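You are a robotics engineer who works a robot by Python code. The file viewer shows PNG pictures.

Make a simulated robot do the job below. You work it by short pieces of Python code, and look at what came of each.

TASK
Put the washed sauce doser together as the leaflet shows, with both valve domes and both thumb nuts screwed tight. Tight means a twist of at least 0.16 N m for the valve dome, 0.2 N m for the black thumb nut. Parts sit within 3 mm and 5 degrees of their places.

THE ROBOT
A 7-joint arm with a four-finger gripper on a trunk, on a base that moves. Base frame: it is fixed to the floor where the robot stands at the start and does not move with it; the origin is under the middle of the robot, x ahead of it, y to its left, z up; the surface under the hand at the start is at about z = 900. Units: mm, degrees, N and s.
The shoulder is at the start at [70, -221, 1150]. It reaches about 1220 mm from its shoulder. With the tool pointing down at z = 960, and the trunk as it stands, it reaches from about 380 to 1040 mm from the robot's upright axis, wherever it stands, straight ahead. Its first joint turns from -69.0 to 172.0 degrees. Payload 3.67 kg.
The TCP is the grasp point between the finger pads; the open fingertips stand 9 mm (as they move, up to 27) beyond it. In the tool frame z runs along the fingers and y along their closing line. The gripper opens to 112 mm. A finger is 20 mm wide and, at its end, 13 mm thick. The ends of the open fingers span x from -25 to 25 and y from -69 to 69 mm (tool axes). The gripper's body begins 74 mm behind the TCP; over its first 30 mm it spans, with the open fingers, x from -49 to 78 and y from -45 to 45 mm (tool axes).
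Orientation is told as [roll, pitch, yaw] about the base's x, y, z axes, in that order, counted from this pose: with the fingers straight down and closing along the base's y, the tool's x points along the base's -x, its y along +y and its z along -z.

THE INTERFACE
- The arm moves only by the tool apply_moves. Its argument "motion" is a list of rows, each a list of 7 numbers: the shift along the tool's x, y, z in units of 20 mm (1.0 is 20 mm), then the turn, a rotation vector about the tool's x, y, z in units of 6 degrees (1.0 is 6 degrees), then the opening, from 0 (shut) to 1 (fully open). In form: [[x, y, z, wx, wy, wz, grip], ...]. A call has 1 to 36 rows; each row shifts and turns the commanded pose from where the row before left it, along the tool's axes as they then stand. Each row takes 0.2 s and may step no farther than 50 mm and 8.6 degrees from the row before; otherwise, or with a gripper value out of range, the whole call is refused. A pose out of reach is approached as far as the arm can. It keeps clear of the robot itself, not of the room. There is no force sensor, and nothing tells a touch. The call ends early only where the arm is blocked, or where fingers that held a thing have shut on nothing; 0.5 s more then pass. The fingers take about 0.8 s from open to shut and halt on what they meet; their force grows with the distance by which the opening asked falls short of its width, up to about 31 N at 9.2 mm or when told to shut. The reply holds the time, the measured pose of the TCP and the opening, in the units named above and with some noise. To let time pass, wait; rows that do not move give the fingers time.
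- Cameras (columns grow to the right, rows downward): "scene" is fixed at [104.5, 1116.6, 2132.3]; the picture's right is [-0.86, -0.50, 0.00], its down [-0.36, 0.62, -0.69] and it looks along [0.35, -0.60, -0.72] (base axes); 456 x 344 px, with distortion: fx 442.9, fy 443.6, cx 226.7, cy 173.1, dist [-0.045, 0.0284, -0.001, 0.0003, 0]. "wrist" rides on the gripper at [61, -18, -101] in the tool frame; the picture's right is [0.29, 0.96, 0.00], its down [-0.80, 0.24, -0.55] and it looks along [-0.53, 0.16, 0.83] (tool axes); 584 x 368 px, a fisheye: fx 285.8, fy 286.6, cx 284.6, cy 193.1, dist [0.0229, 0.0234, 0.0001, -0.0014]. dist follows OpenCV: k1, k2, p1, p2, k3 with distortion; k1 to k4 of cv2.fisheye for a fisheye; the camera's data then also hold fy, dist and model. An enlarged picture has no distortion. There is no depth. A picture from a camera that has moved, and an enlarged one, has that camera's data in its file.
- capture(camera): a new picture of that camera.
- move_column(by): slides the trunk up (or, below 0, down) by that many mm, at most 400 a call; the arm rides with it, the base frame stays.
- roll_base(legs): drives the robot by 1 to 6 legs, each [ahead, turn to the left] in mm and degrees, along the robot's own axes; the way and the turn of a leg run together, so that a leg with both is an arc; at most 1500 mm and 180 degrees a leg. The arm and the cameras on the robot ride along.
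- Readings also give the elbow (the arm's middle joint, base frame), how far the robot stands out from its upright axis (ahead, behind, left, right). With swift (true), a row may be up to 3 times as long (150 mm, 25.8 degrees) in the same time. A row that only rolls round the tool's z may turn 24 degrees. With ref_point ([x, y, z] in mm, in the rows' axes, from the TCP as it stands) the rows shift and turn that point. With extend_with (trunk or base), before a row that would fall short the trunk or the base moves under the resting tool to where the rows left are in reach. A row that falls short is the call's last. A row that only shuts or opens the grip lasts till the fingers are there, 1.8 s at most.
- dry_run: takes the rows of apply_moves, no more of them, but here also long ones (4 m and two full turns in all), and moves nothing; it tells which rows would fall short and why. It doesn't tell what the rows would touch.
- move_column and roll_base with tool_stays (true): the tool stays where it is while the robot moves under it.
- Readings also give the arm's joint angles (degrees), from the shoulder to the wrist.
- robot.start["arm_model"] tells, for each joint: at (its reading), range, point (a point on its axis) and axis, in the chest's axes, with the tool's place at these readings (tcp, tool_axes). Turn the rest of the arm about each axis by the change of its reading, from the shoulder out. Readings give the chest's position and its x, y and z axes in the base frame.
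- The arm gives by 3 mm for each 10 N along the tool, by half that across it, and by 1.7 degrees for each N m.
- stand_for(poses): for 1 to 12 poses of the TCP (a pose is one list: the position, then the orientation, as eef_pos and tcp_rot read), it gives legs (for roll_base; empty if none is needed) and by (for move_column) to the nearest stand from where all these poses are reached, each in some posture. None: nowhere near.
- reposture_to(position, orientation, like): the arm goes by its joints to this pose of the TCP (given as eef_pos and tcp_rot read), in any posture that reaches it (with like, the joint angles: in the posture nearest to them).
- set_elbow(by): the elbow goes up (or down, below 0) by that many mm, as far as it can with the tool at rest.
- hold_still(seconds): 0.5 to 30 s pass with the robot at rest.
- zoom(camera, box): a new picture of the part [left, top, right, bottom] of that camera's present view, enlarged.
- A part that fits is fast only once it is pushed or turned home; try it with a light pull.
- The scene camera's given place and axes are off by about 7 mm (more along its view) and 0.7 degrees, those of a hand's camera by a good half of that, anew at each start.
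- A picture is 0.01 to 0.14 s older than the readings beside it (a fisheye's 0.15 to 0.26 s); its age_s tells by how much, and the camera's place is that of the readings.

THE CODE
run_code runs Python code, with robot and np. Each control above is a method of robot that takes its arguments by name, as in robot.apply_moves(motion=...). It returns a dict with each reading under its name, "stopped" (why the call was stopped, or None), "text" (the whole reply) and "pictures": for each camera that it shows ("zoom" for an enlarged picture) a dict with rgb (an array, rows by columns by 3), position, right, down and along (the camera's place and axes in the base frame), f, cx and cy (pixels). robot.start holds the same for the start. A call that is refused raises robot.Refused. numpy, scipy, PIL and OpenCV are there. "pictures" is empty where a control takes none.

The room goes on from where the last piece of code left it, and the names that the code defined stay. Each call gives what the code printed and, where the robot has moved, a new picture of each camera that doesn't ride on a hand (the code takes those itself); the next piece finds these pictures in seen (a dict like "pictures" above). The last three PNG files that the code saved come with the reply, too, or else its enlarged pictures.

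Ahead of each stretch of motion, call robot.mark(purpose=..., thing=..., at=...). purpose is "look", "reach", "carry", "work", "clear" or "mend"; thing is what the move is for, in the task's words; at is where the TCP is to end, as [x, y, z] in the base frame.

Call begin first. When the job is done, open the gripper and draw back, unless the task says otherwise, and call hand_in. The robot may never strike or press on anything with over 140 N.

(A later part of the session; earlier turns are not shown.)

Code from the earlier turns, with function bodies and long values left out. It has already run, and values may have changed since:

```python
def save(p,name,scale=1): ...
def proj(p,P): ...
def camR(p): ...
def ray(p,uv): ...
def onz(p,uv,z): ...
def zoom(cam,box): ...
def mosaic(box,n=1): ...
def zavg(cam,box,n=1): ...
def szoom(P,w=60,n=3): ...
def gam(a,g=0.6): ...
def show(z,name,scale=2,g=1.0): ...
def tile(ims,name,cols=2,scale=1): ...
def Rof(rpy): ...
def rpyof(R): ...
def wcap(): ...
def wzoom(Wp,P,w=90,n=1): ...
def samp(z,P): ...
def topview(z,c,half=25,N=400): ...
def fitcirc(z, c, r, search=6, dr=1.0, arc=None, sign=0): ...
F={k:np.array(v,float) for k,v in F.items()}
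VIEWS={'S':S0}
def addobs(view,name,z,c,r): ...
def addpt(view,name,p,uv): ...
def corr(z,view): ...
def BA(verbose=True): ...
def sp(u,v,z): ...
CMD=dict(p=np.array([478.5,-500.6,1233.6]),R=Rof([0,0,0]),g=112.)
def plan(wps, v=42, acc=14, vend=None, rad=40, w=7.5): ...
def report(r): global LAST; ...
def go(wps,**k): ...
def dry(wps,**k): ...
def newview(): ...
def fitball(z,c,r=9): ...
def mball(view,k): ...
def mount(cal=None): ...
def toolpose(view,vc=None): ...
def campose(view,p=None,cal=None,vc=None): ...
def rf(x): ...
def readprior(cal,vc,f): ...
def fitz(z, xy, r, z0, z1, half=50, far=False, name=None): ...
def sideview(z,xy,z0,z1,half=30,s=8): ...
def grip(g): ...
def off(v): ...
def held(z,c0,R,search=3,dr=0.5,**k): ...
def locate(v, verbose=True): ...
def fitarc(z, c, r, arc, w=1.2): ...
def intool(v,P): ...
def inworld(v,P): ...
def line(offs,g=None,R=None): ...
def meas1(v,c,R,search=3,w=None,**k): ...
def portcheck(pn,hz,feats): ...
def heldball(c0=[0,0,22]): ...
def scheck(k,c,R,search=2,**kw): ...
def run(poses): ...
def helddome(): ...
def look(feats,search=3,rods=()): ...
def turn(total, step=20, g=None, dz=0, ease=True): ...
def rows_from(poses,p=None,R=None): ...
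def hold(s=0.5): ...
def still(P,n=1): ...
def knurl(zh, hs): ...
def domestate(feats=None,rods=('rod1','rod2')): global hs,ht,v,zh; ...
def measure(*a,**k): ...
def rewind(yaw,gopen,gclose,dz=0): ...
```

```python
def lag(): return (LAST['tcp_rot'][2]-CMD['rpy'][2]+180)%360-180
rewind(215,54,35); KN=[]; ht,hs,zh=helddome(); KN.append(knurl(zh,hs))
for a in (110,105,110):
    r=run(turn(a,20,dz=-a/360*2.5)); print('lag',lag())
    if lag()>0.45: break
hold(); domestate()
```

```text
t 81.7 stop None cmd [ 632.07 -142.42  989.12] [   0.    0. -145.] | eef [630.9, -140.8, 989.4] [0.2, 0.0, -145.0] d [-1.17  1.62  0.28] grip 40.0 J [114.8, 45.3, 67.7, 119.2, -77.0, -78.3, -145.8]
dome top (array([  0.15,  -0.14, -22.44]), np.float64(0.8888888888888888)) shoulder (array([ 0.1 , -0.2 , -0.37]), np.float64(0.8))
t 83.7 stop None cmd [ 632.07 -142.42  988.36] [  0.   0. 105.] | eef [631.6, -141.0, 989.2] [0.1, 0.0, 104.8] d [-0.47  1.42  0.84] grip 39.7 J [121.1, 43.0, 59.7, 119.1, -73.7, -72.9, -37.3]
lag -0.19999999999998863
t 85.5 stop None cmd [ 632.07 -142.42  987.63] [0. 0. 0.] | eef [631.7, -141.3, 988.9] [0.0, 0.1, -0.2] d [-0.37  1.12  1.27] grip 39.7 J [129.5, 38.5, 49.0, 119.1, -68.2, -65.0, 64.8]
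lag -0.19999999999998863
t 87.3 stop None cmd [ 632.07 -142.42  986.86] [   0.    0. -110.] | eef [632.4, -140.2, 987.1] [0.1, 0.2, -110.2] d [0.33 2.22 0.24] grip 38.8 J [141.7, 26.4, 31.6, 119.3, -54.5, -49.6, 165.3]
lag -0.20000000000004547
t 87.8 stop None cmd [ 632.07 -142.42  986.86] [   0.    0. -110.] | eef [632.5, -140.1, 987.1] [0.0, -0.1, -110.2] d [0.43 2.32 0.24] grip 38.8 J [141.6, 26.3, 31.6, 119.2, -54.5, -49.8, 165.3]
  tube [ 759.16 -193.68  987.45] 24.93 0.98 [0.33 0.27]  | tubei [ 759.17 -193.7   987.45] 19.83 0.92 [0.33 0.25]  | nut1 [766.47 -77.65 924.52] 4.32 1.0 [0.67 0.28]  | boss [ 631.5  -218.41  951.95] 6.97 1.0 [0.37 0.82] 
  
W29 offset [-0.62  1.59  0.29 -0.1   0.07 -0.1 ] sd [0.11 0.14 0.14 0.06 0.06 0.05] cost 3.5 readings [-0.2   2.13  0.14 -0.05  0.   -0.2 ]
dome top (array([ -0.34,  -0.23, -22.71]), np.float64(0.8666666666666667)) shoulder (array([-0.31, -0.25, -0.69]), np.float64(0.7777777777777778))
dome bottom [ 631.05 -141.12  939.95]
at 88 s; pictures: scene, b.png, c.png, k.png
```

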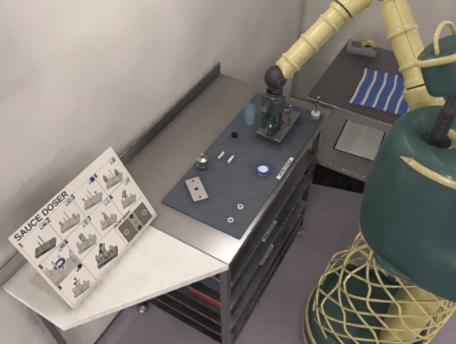

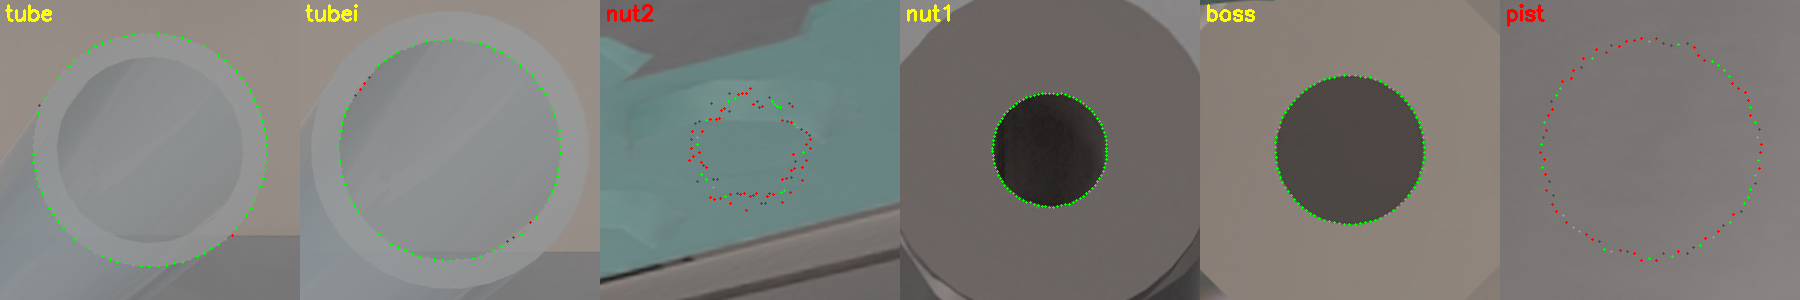

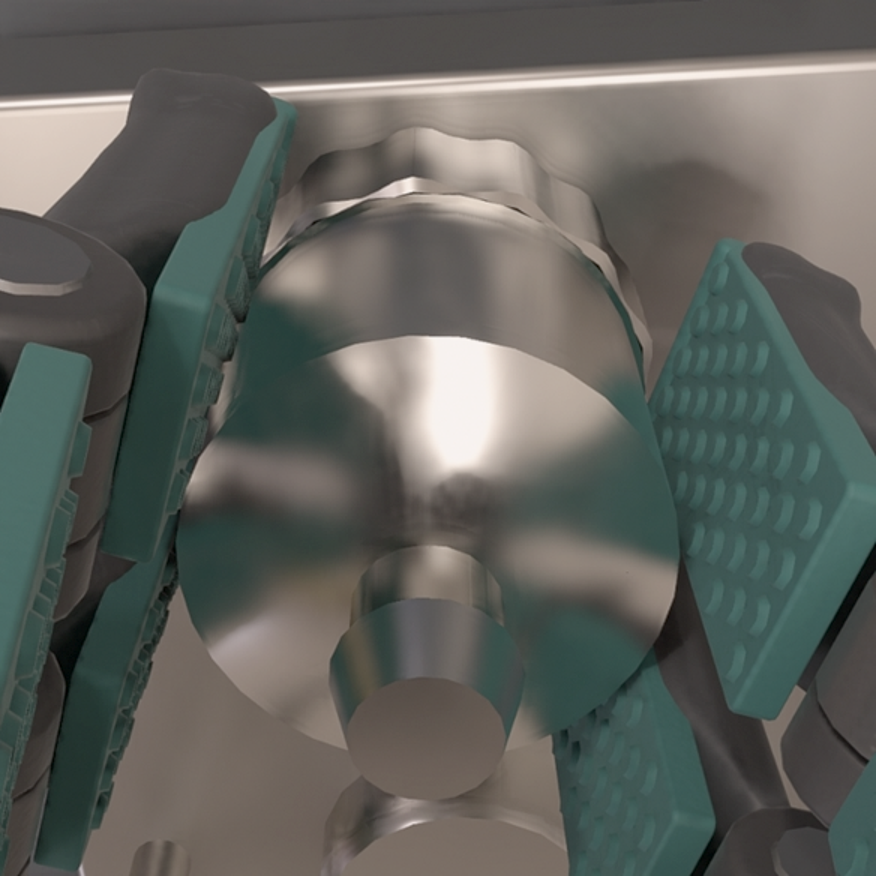

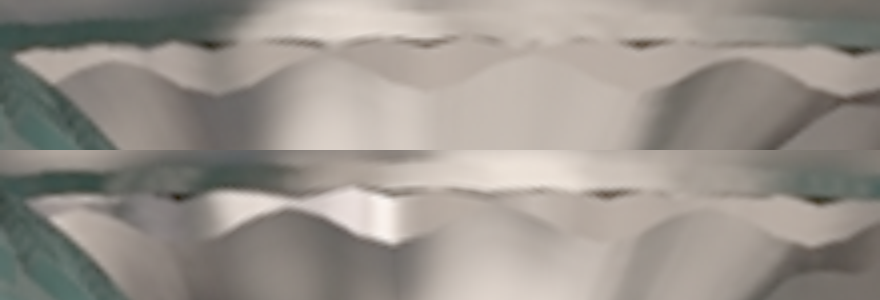

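```python
rewind(130,54,34); KN=[]; ht,hs,zh=helddome(); KN.append(knurl(zh,hs))
for a in (110,25,25,25):
    r=run(turn(a,20,dz=-a/360*2.5 if a>30 else 0)); print('lag',lag()); ht,hs,zh=helddome(); KN.append(knurl(zh,hs))
    if lag()>0.25: break
hold(); domestate()
```

```text
t 91.5 stop None cmd [ 632.07 -142.42  986.86] [  0.   0. 130.] | eef [631.1, -140.5, 988.9] [0.1, -0.1, 129.9] d [-0.97  1.92  2.04] grip 38.8 J [121.3, 43.0, 59.5, 119.1, -73.5, -72.7, -62.3]
dome top (array([ -0.17,  -1.67, -15.09]), np.float64(0.3111111111111111)) shoulder (array([-2.61,  0.23,  7.35]), np.float64(0.26666666666666666))
t 93.3 stop None cmd [ 632.07 -142.42  986.1 ] [ 0.  0. 20.] | eef [630.5, -140.8, 987.2] [0.1, 0.0, 20.3] d [-1.57  1.62  1.1 ] grip 38.4 J [129.9, 38.3, 48.4, 119.2, -68.1, -64.4, 44.2]
lag 0.29999999999998295
dome top (array([ -0.08,  -0.11, -21.61]), np.float64(0.9888888888888889)) shoulder (array([-0.03, -0.16,  0.4 ]), np.float64(0.8222222222222222))
t 93.8 stop None cmd [ 632.07 -142.42  986.1 ] [ 0.  0. 20.] | eef [630.5, -140.8, 987.2] [0.1, 0.0, 20.1] d [-1.57  1.62  1.1 ] grip 38.4 J [129.9, 38.3, 48.4, 119.2, -68.1, -64.4, 44.2]
  nut2 [ 713.62 -306.3   924.53] 4.32 0.99 [-0.51 -0.73]  | nut1 [765.6  -78.91 924.52] 4.31 1.0 [-0.2  -0.97]  | ring [573.4   37.74 922.71] 27.85 1.0 [ 0.28 -0.97]  | ringi [573.4   37.76 922.71] 19.75 0.98 [ 0.28 -0.95]  | boss [ 630.71 -219.57  951.95] 6.97 1.0 [-0.41 -0.34]  | w1 [561.67 238.42 915.86] 9.98 0.91 [ 0.81 -2.31]  | w2 [561.78 307.72 915.86] 9.97 0.88 [ 1.05 -2.77] 
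  
W30 offset [-1.12  1.37  1.34  0.15  0.08  0.31] sd [0.08 0.09 0.1  0.03 0.05 0.02] cost 4.5 readings [-1.4   1.07  1.19  0.09  0.05  0.2 ]
dome top (array([ -0.16,  -0.14, -21.62]), np.float64(1.0)) shoulder (array([-0.13, -0.19,  0.39]), np.float64(0.7888888888888889))
dome bottom [ 631.07 -141.06  939.14]
at 94 s; pictures: scene, b.png, c.png, k.png
```

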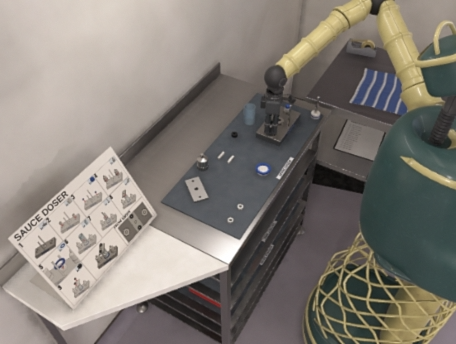

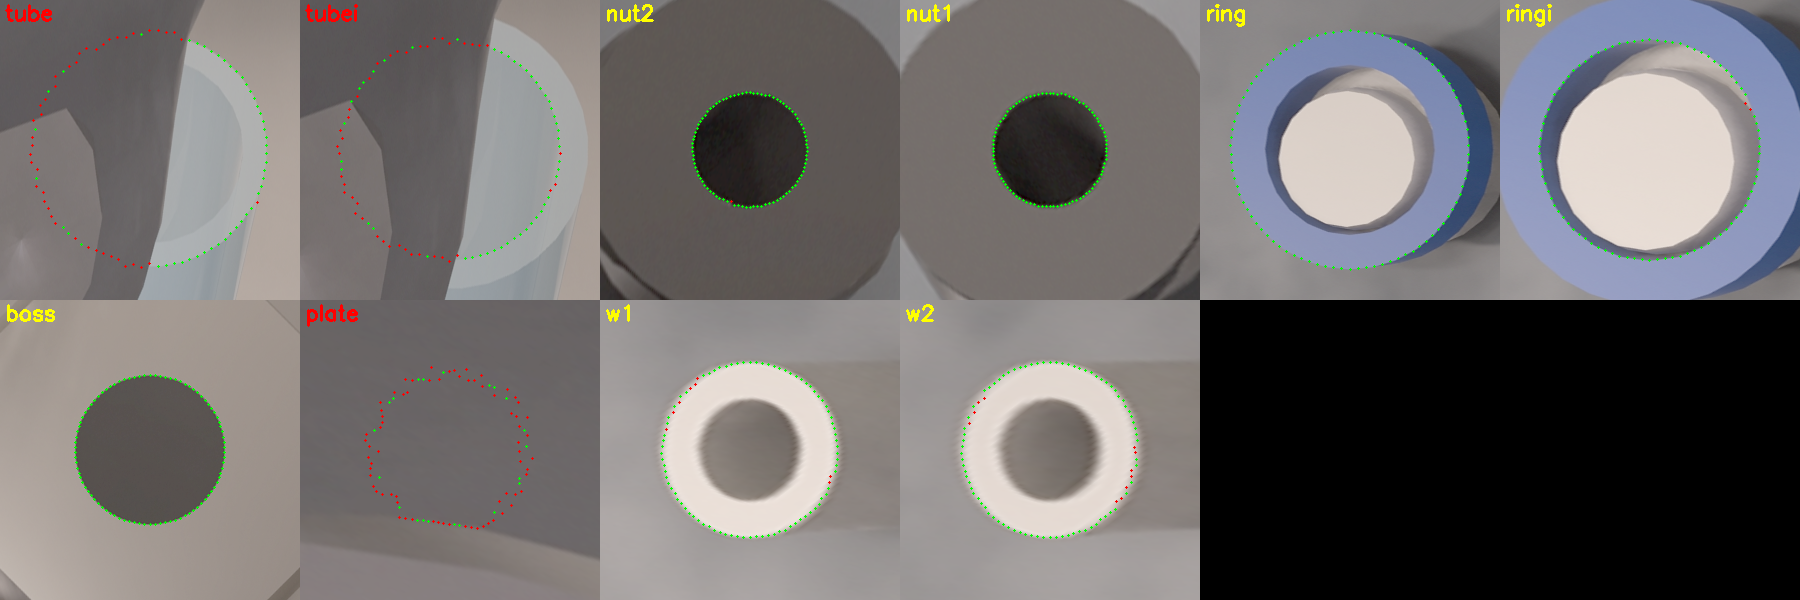

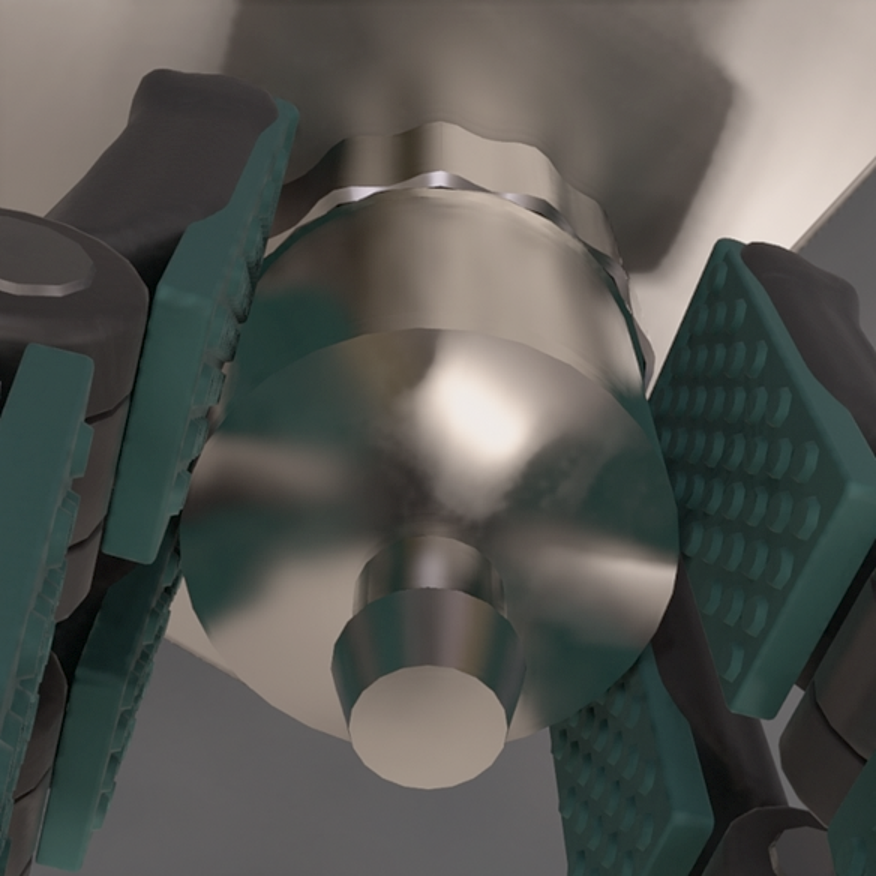

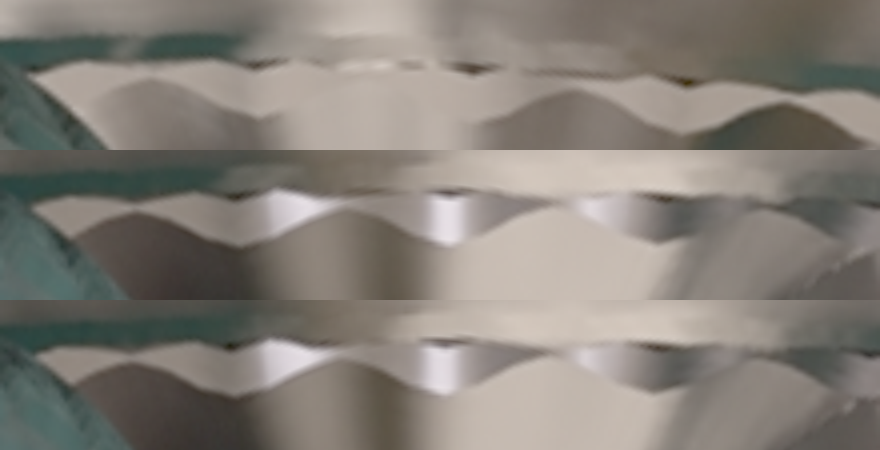

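```python
FE=['nut2','nut1','ring','ringi','boss','w1','w2','plate']
KN=KN[-1:]
r=run(turn(10)); hold(); domestate(FE)
```

```text
t 94.5 stop None cmd [ 632.07 -142.42  986.1 ] [ 0.  0. 10.] | eef [630.6, -140.7, 987.0] [0.0, 0.1, 10.4] d [-1.47  1.72  0.9 ] grip 38.4 J [130.6, 37.6, 47.3, 119.1, -67.4, -63.6, 53.6]
t 95.0 stop None cmd [ 632.07 -142.42  986.1 ] [ 0.  0. 10.] | eef [630.7, -140.7, 987.0] [0.0, 0.1, 10.4] d [-1.37  1.72  0.9 ] grip 38.4 J [130.6, 37.6, 47.3, 119.1, -67.4, -63.6, 53.6]
  nut2 [ 713.26 -306.19  924.53] 4.31 1.0 [-0.88 -0.62]  | nut1 [765.5  -79.3  924.52] 4.3 1.0 [-0.3  -1.36]  | ring [573.64  37.41 922.71] 27.84 1.0 [ 0.51 -1.3 ]  | ringi [573.64  37.42 922.71] 19.74 0.97 [ 0.52 -1.29]  | boss [ 630.58 -219.58  951.95] 6.95 1.0 [-0.54 -0.36]  | plate [740.58 247.66 917.58] 7.07 0.87 [ 0.41 -2.95] 
  rod1 [ 672.84 -218.99 1047.74] 2.99 0.94 [-0.26  0.21] 
W31 offset [-0.98  1.45  1.17  0.    0.11  0.56] sd [0.09 0.08 0.07 0.02 0.04 0.02] cost 8.3 readings [-1.12  0.99  0.64 -0.04  0.09  0.44]
dome top (array([  0.15,  -0.25, -21.85]), np.float64(0.9555555555555556)) shoulder (array([ 0.11, -0.25,  0.18]), np.float64(0.7666666666666667))
dome bottom [ 630.95 -141.24  939.19]
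at 95 s; pictures: scene, r.png, c.png, k.png
```

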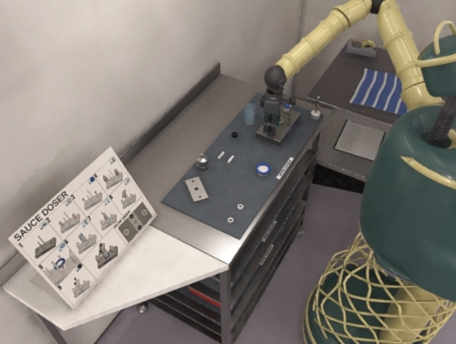

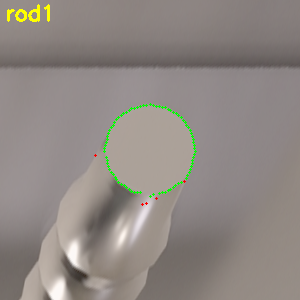

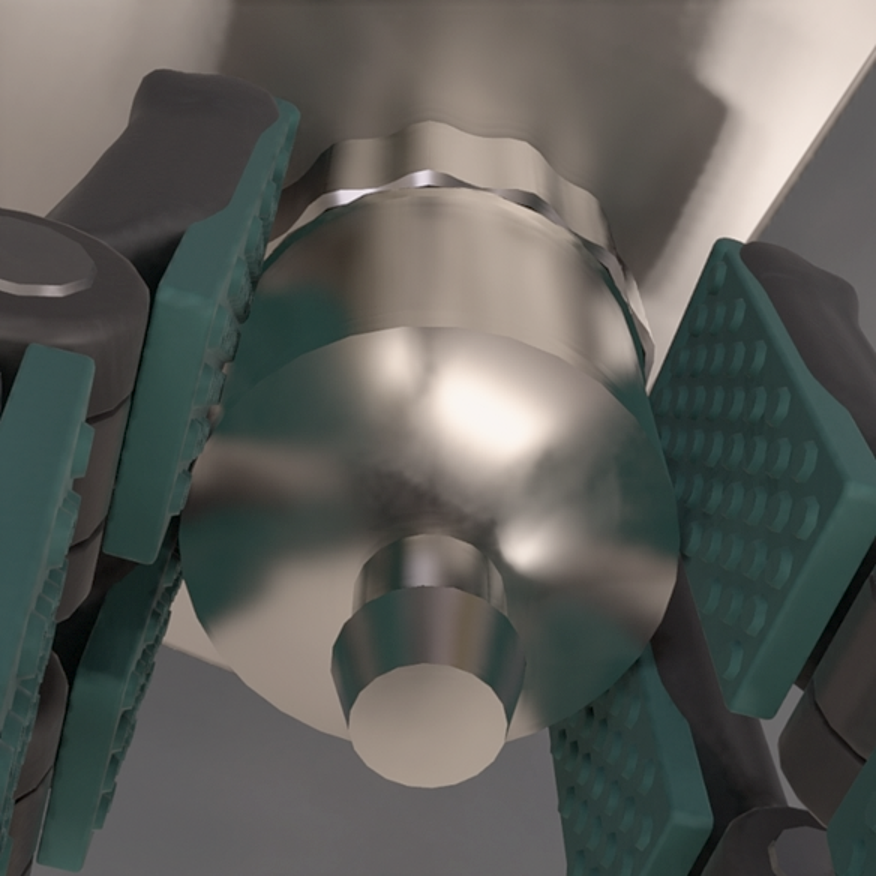

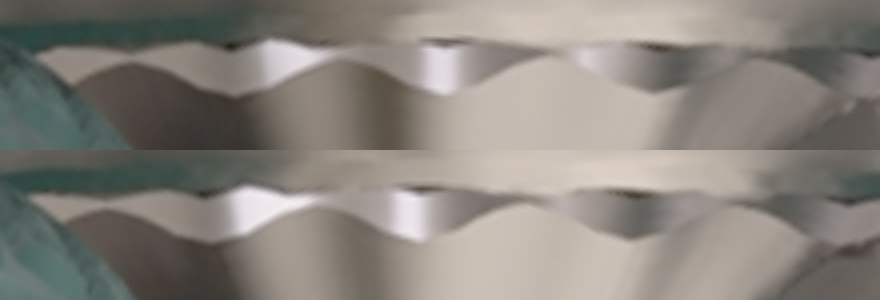

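```python
r=run(turn(6)); hold(); domestate(FE)
```

```text
t 95.7 stop None cmd [ 632.07 -142.42  986.1 ] [0. 0. 4.] | eef [630.8, -140.6, 987.0] [0.0, 0.1, 4.5] d [-1.27  1.82  0.9 ] grip 38.4 J [131.4, 37.0, 46.3, 119.1, -66.8, -62.8, 59.1]
t 96.2 stop None cmd [ 632.07 -142.42  986.1 ] [0. 0. 4.] | eef [630.9, -140.6, 987.0] [0.0, 0.1, 4.4] d [-1.17  1.82  0.9 ] grip 38.4 J [131.4, 36.9, 46.2, 119.1, -66.8, -62.8, 59.3]
  nut2 [ 713.69 -305.89  924.53] 4.33 1.0 [-0.44 -0.31]  | nut1 [765.85 -78.06 924.52] 4.31 1.0 [ 0.05 -0.13]  | ring [573.07  39.06 922.71] 27.95 1.0 [-0.05  0.34]  | ringi [573.11  39.18 922.71] 19.84 0.98 [-0.01  0.47]  | boss [ 630.63 -219.05  951.95] 6.99 1.0 [-0.49  0.18]  | plate [740.61 250.48 917.58] 7.1 0.8 [ 0.45 -0.13] 
  rod1 [ 673.01 -219.04 1047.74] 3.0 0.9 [-0.1   0.15] 
W32 offset [-0.76  1.5   1.13 -0.04  0.09  0.48] sd [0.09 0.08 0.07 0.02 0.04 0.02] cost 6.3 readings [-1.21  1.85  1.37 -0.08  0.1   0.42]
dome top (array([  0.36,  -0.28, -21.9 ]), np.float64(0.9555555555555556)) shoulder (array([ 0.3 , -0.26,  0.18]), np.float64(0.7555555555555555))
dome bottom [ 630.96 -141.24  939.15]
at 96 s; pictures: scene, r.png, c.png, k.png
```

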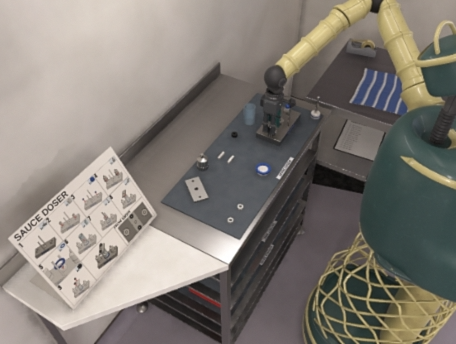

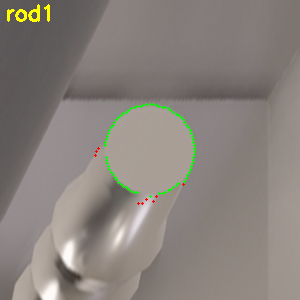

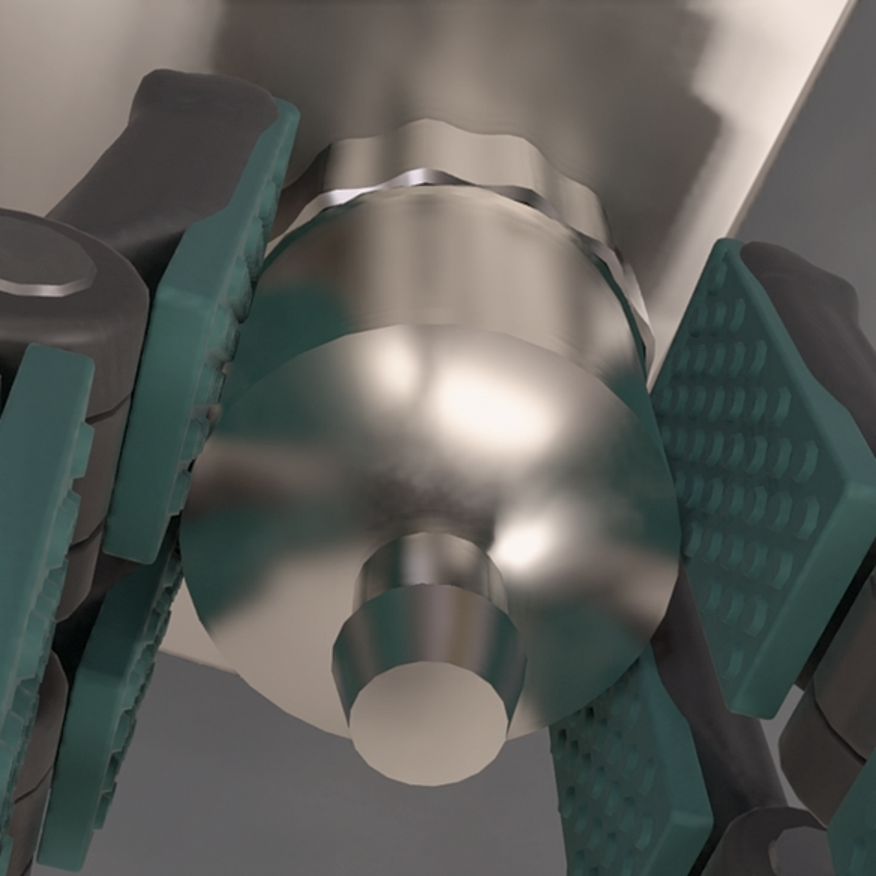

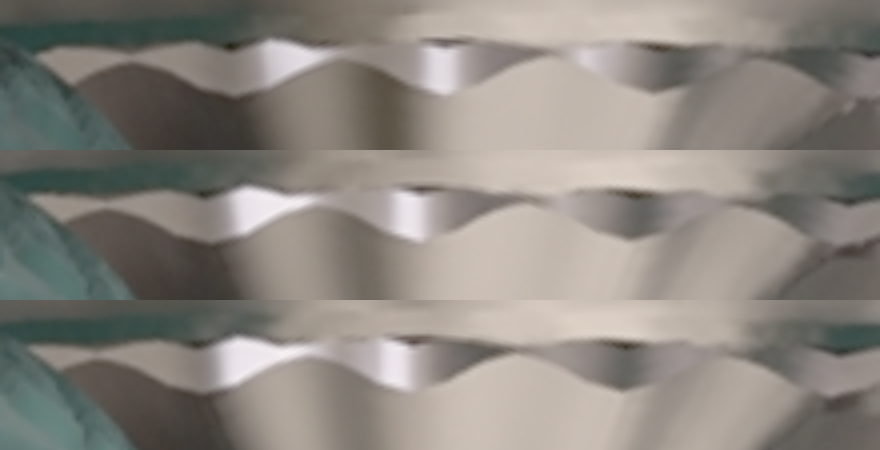

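```python
r=run(turn(12)); hold(); domestate(FE)
```

```text
t 97.2 stop None cmd [ 632.07 -142.42  986.1 ] [ 0.  0. -8.] | eef [630.6, -140.6, 986.8] [-0.1, 0.1, -7.9] d [-1.47  1.82  0.7 ] grip 38.4 J [132.6, 36.0, 44.6, 119.1, -65.7, -61.6, 70.9]
t 97.7 stop None cmd [ 632.07 -142.42  986.1 ] [ 0.  0. -8.] | eef [630.6, -140.6, 986.8] [-0.1, 0.0, -7.9] d [-1.47  1.82  0.7 ] grip 38.4 J [132.6, 36.0, 44.6, 119.1, -65.7, -61.5, 70.9]
  nut2 [ 713.38 -305.04  924.53] 4.31 1.0 [-0.75  0.53]  | ring [573.    38.74 922.71] 27.9 0.99 [-0.12  0.03]  | ringi [573.02  38.81 922.71] 19.8 0.98 [-0.1  0.1]  | boss [ 630.46 -218.54  951.95] 6.96 1.0 [-0.67  0.69]  | plate [740.15 250.44 917.58] 7.11 0.87 [-0.02 -0.17] 
  
W33 offset [-0.93  1.48  0.89 -0.09  0.1   0.2 ] sd [0.1  0.12 0.1  0.03 0.05 0.02] cost 3.1 readings [-1.41  2.06  0.58 -0.11  0.06  0.15]
dome top (array([  0.14,  -0.36, -22.07]), np.float64(0.9555555555555556)) shoulder (array([ 0.08, -0.29,  0.  ]), np.float64(0.7666666666666667))
dome bottom [ 630.94 -141.3   939.08]
at 98 s; pictures: scene, r.png, c.png, k.png
```

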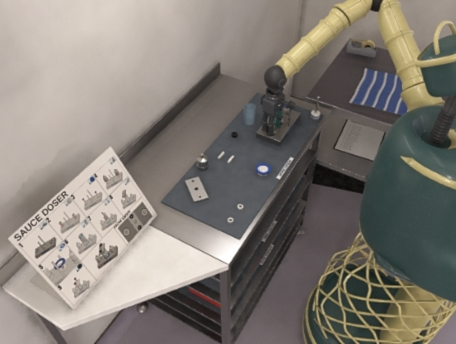

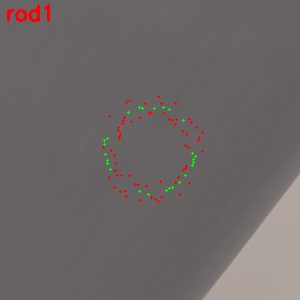

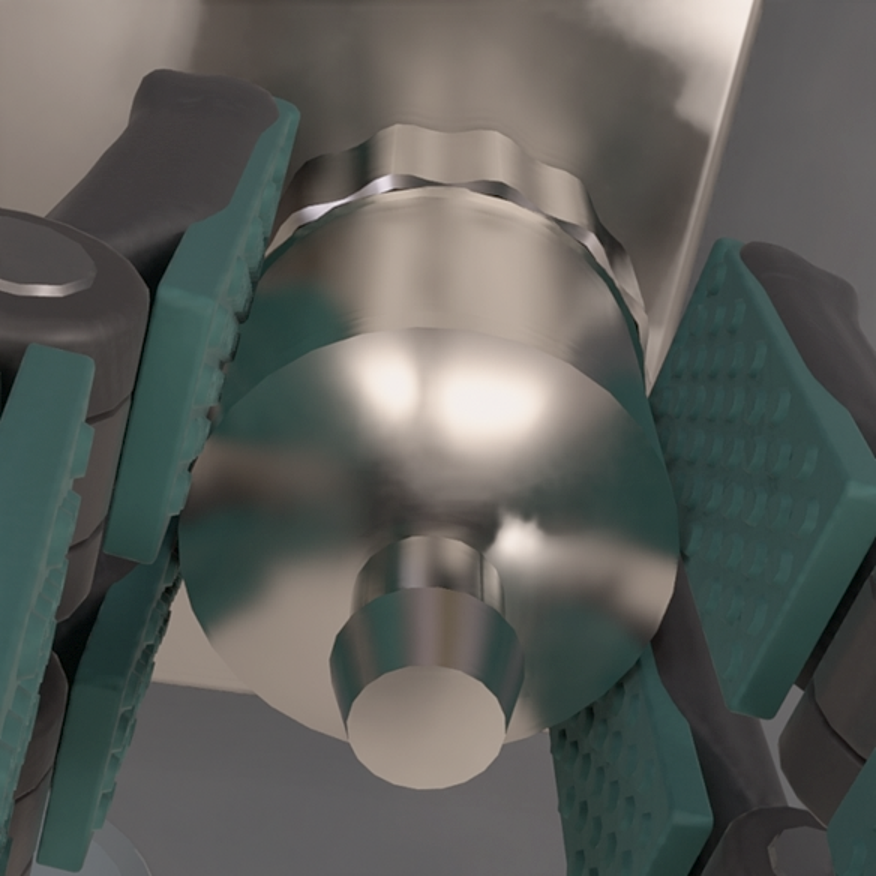

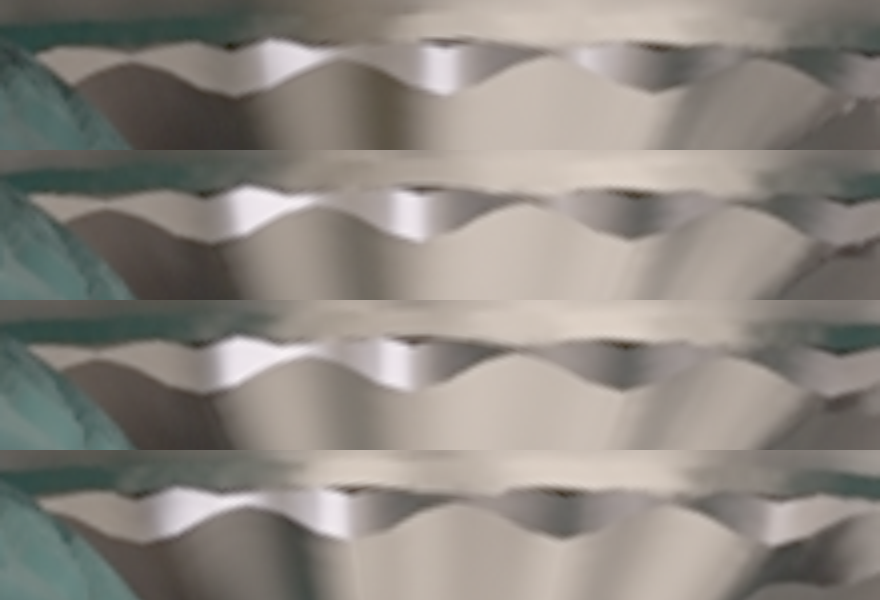

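```python
def slowturn(steps,g=None):
    y=CMD['rpy'][2]-np.cumsum(steps); return [(CMD['p'].copy(),Rof([0,0,a]),CMD['g'] if g is None else g) for a in y]
r=run(line([[0,0,0]],0)+slowturn([3,3,3,2,1,.5],0)); hold(); domestate(FE)
```

```text
t 99.5 stop None cmd [ 632.07 -142.42  986.1 ] [  0.    0.  -20.5] | eef [632.2, -141.7, 987.2] [-0.2, -0.1, -19.5] d [0.13 0.72 1.1 ] grip 39.7 J [133.9, 35.0, 43.0, 119.1, -64.7, -60.1, 82.0]
t 100.0 stop None cmd [ 632.07 -142.42  986.1 ] [  0.    0.  -20.5] | eef [632.1, -141.7, 987.2] [-0.2, -0.1, -20.0] d [0.03 0.72 1.1 ] grip 39.7 J [134.0, 34.9, 42.9, 119.2, -64.7, -60.1, 82.4]
  nut2 [ 714.19 -306.54  924.53] 4.32 1.0 [ 0.06 -0.97]  | ring [574.    38.36 922.71] 27.96 0.98 [ 0.88 -0.35]  | ringi [574.    38.41 922.71] 19.82 0.88 [ 0.88 -0.3 ]  | boss [ 631.28 -219.7   951.95] 6.98 1.0 [ 0.16 -0.48] 
  
W34 offset [-0.36  1.15  0.87 -0.19 -0.03  0.59] sd [0.1  0.15 0.09 0.05 0.06 0.03] cost 6.9 readings [-0.03  0.79  1.02 -0.25 -0.06  0.51]
dome top (array([  0.49,  -0.23, -22.05]), np.float64(0.9222222222222223)) shoulder (array([ 0.56, -0.15, -0.01]), np.float64(0.7888888888888889))
dome bottom [ 631.17 -141.39  939.09]
at 100 s; pictures: scene, r.png, c.png, k.png
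```

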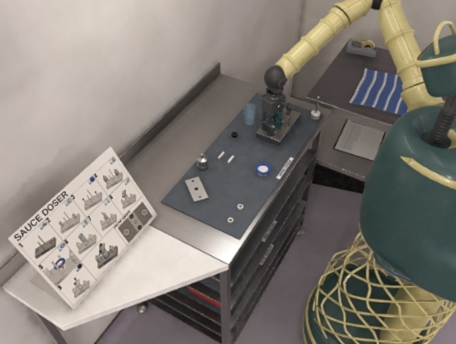

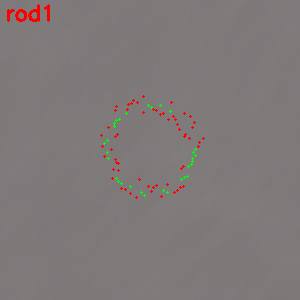

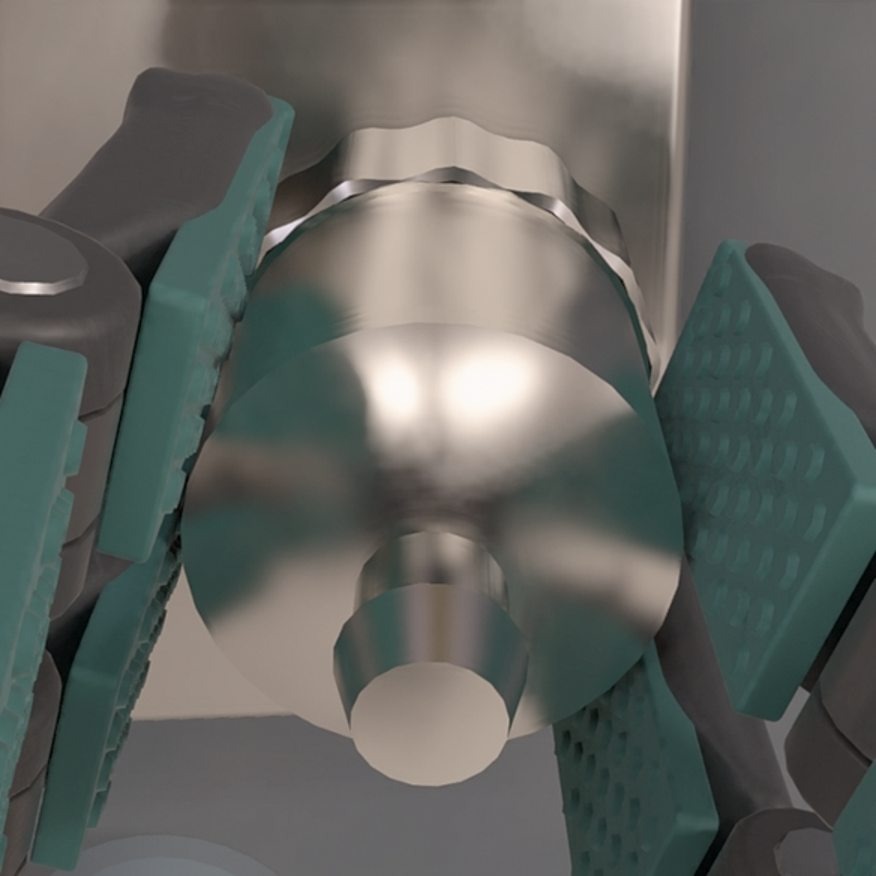

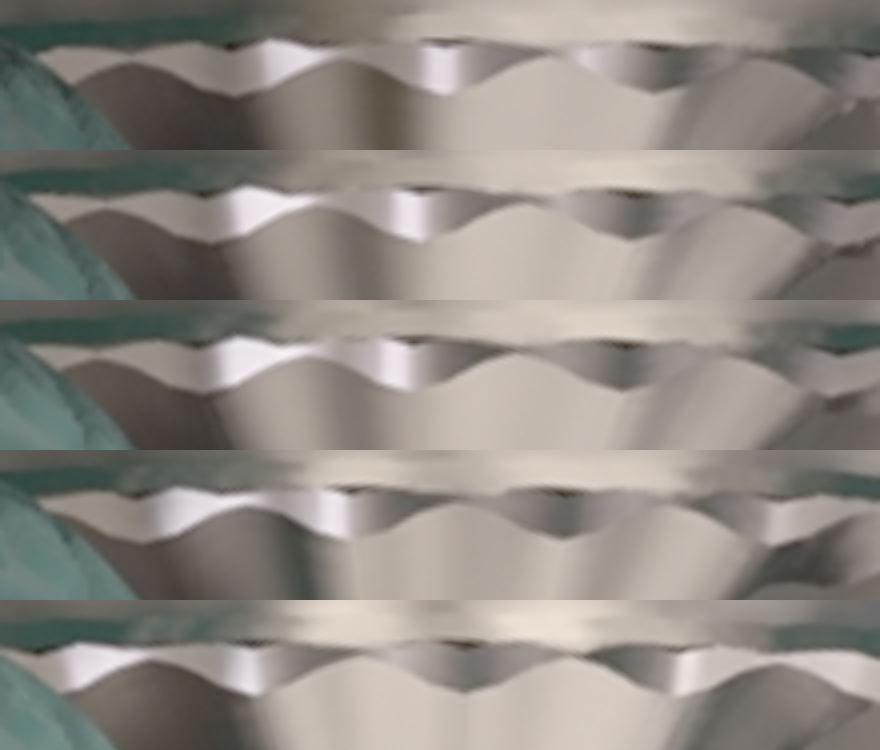

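```python
robot.mark(purpose='clear',thing='first valve dome',at=[632,-142,1060])
r=run(line([[0,0,0]],62))
tgt=np.r_[F['d1'][:2]+[.7,-1.8],956]
robot.mark(purpose='reach',thing='second valve dome',at=tgt.tolist())
p=CMD['p']; r=go([([p[0],p[1],1068],-12,62),(np.r_[tgt[:2],1045],82,62),(tgt,90,62)],vend=6,rad=30,w=8.4)
v=newview(); locate(v); show(VIEWS[v],'a.png'); ht,hs,zh=helddome()
```

```text
t 100.7 stop None cmd [ 632.07 -142.42  986.1 ] [  0.    0.  -20.5] | eef [631.2, -140.2, 987.9] [-0.1, -0.1, -20.4] d [-0.87  2.22  1.8 ] grip 62.0 J [133.5, 35.3, 43.5, 119.2, -65.2, -60.5, 83.2]
t 104.8 stop None cmd [785.04 136.27 956.  ] [ 0.  0. 90.] | eef [783.1, 140.2, 957.9] [-0.2, -0.1, 90.0] d [-1.94  3.93  1.9 ] grip 62.0 J [108.9, 9.2, 66.3, 82.7, -68.1, -73.1, -23.6]
W35 offset [-1.45  2.78  1.51  0.1  -0.2   0.  ] sd [0.53 0.53 0.53 0.07 0.07 0.07] cost 2.4 readings [-1.56  2.99  1.63  0.12 -0.23  0.  ]
dome top (array([  1.76,  -2.24, -19.35]), np.float64(0.8555555555555555)) shoulder (array([ 1.62, -2.26,  2.87]), np.float64(0.9111111111111111))
at 105 s; pictures: scene, a.png, c.png
```

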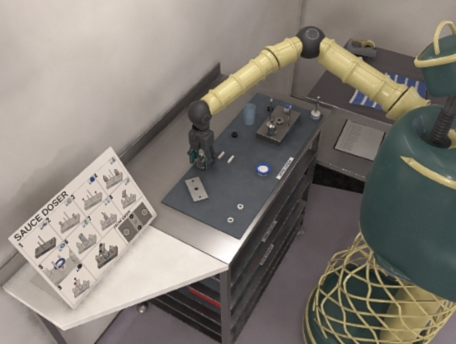

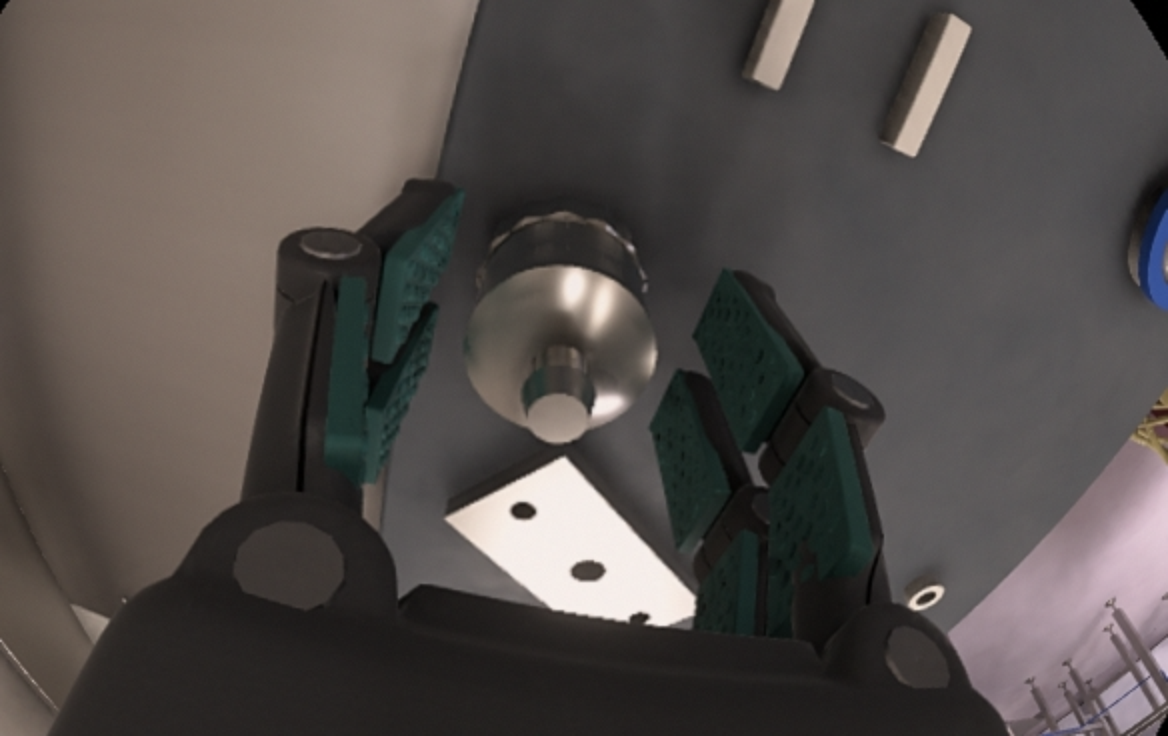

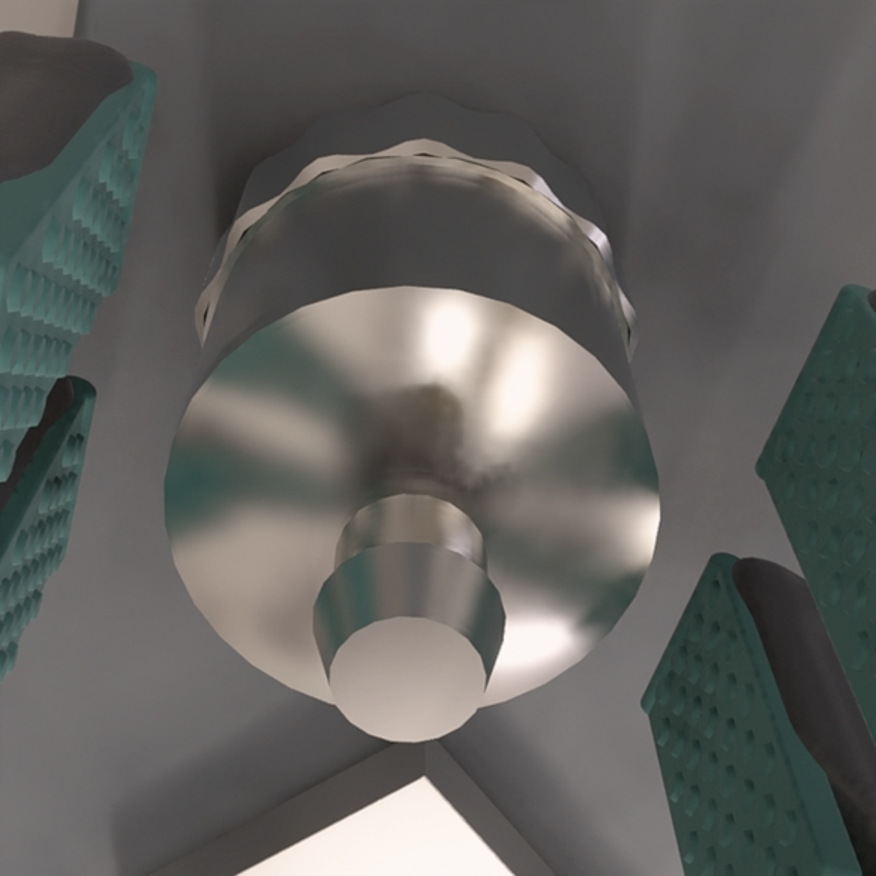

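```python
d=CMD['R']@np.r_[(ht[:2]+[0,.25])*.85,0.8]
r=run(line([d],52)+line([d],0)); helddome()
p=CMD['p']; wp=[([p[0],p[1],1045],98,None),([715,-170,1120],180,None),([631.8,-299,1120],215,None),([631.8,-299,1034],220,None)]
PL=plan(wp,vend=5,rad=30,w=8.4); print(len(PL))
ch=PL[2::3]+[PL[-1]]+[(np.array([631.8,-299,995.]),Rof([0,0,y]),0) for y in (220,160,100,40,-20,-80,-110,-130,-145,-160)]
print(len(ch),robot.dry_run(motion=rows_from(ch))['text'])
```

```text
t 105.9 stop None cmd [786.73 134.78 955.2 ] [ 0.  0. 90.] | eef [784.7, 138.2, 957.9] [-0.1, -0.1, 90.0] d [-2.03  3.42  2.7 ] grip 38.6 J [108.9, 9.2, 66.2, 82.4, -67.8, -73.2, -24.1]
dome top (array([ -0.22,  -0.43, -20.71]), np.float64(0.9444444444444444)) shoulder (array([-0.21, -0.3 ,  1.43]), np.float64(0.8333333333333334))
23
18 every row is in reach
at 106 s; pictures: scene, c.png
```

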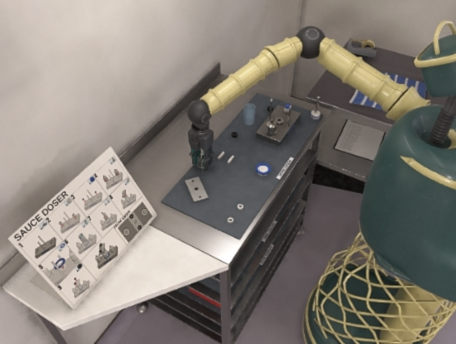

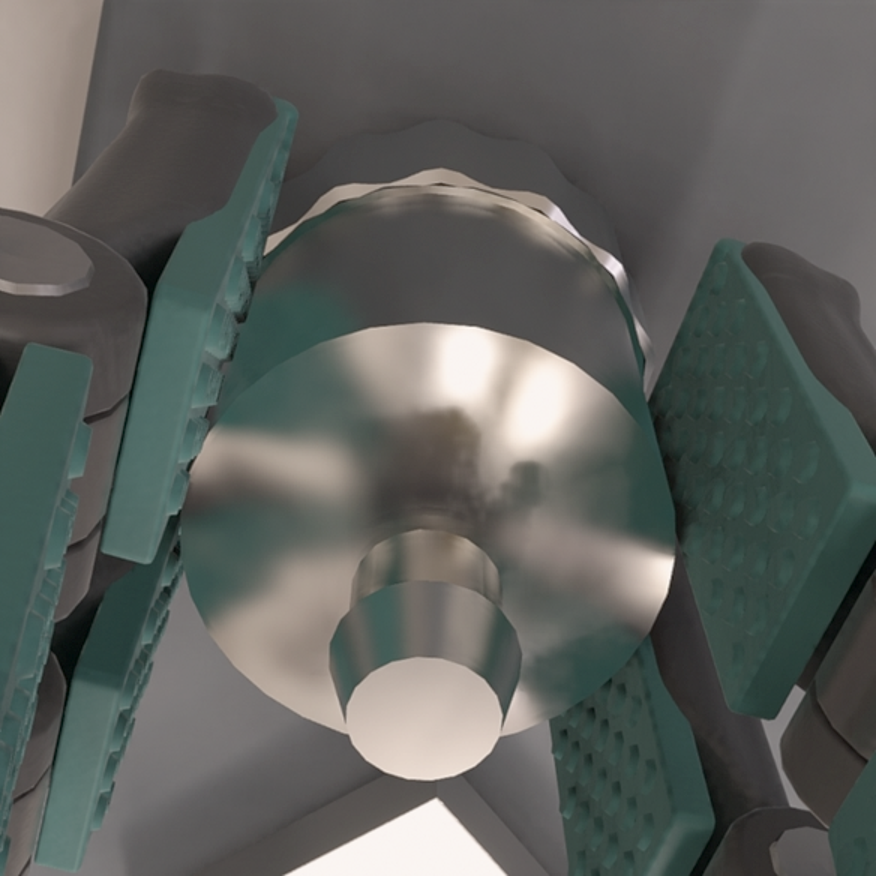

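```python
robot.mark(purpose='carry',thing='second valve dome',at=[631.2,-297.2,996])
wp[-1]=([631.8,-299,1015.5],220,None)
r=go(wp,vend=4,rad=30,w=8.4); hold(); print(r['text']); KN=[]; domestate(); show(VIEWS[v],'a.png')
```

```text
t 111.0 stop None cmd [ 631.8 -299.  1015.5] [   0.    0. -140.] | eef [633.3, -298.3, 1014.9] [-0.2, -0.1, -140.1] d [ 1.5  0.7 -0.6] grip 38.6 J [110.5, 62.7, 75.9, 118.5, -79.8, -89.4, -165.3]
t 111.5 stop None cmd [ 631.8 -299.  1015.5] [   0.    0. -140.] | eef [633.3, -298.5, 1015.3] [-0.2, -0.1, -140.1] d [ 1.5  0.5 -0.2] grip 38.6 J [110.5, 62.7, 75.9, 118.5, -79.8, -89.4, -165.3]
time: 111.0
eef_pos: [633.3, -298.3, 1014.9]
tcp_rot: [-0.2, -0.1, -140.1]
grip_width: 38.6
joint angles: [110.5, 62.7, 75.9, 118.5, -79.8, -89.4, -165.3]
elbow: [325.2, -667.9, 1239.6]
joints allow a turn about the tool's z of: [340.0, 0.0]
trunk travel left (down, up): [-598.0, 242.0]
robot x, y, heading: [-1.9, -0.3, -0.1]
stands out: [690.0, 280.0, 300.0, 755.0]
chest position: [-0.5, -0.3, 1151.2]
chest axes: [[1.0, 0.0, -0.0004], [0.0, 1.0, 0.0006], [0.0004, -0.0006, 1.0]]
  nut2 [ 713.66 -305.49  924.53] 4.33 0.84 [-0.47  0.09]  | boss [ 630.66 -218.96  951.95] 6.99 1.0 [-0.46  0.27]  | pist [ 524.45 -366.94  929.17] 19.33 0.63 [-0.53  0.52] 
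  
W36 offset [ 1.45  0.4   0.12  0.06  0.17 -0.01] sd [0.12 0.12 0.16 0.07 0.06 0.04] cost 3.1 readings [ 0.99  0.67  0.19  0.1   0.17 -0.09]
dome top (array([ -0.11,  -0.42, -20.76]), np.float64(0.7666666666666667)) shoulder (array([-0.13, -0.31,  1.41]), np.float64(0.8444444444444444))
dome bottom [ 632.8  -298.39  966.32]
at 112 s; pictures: scene, c.png, k.png, a.png
```

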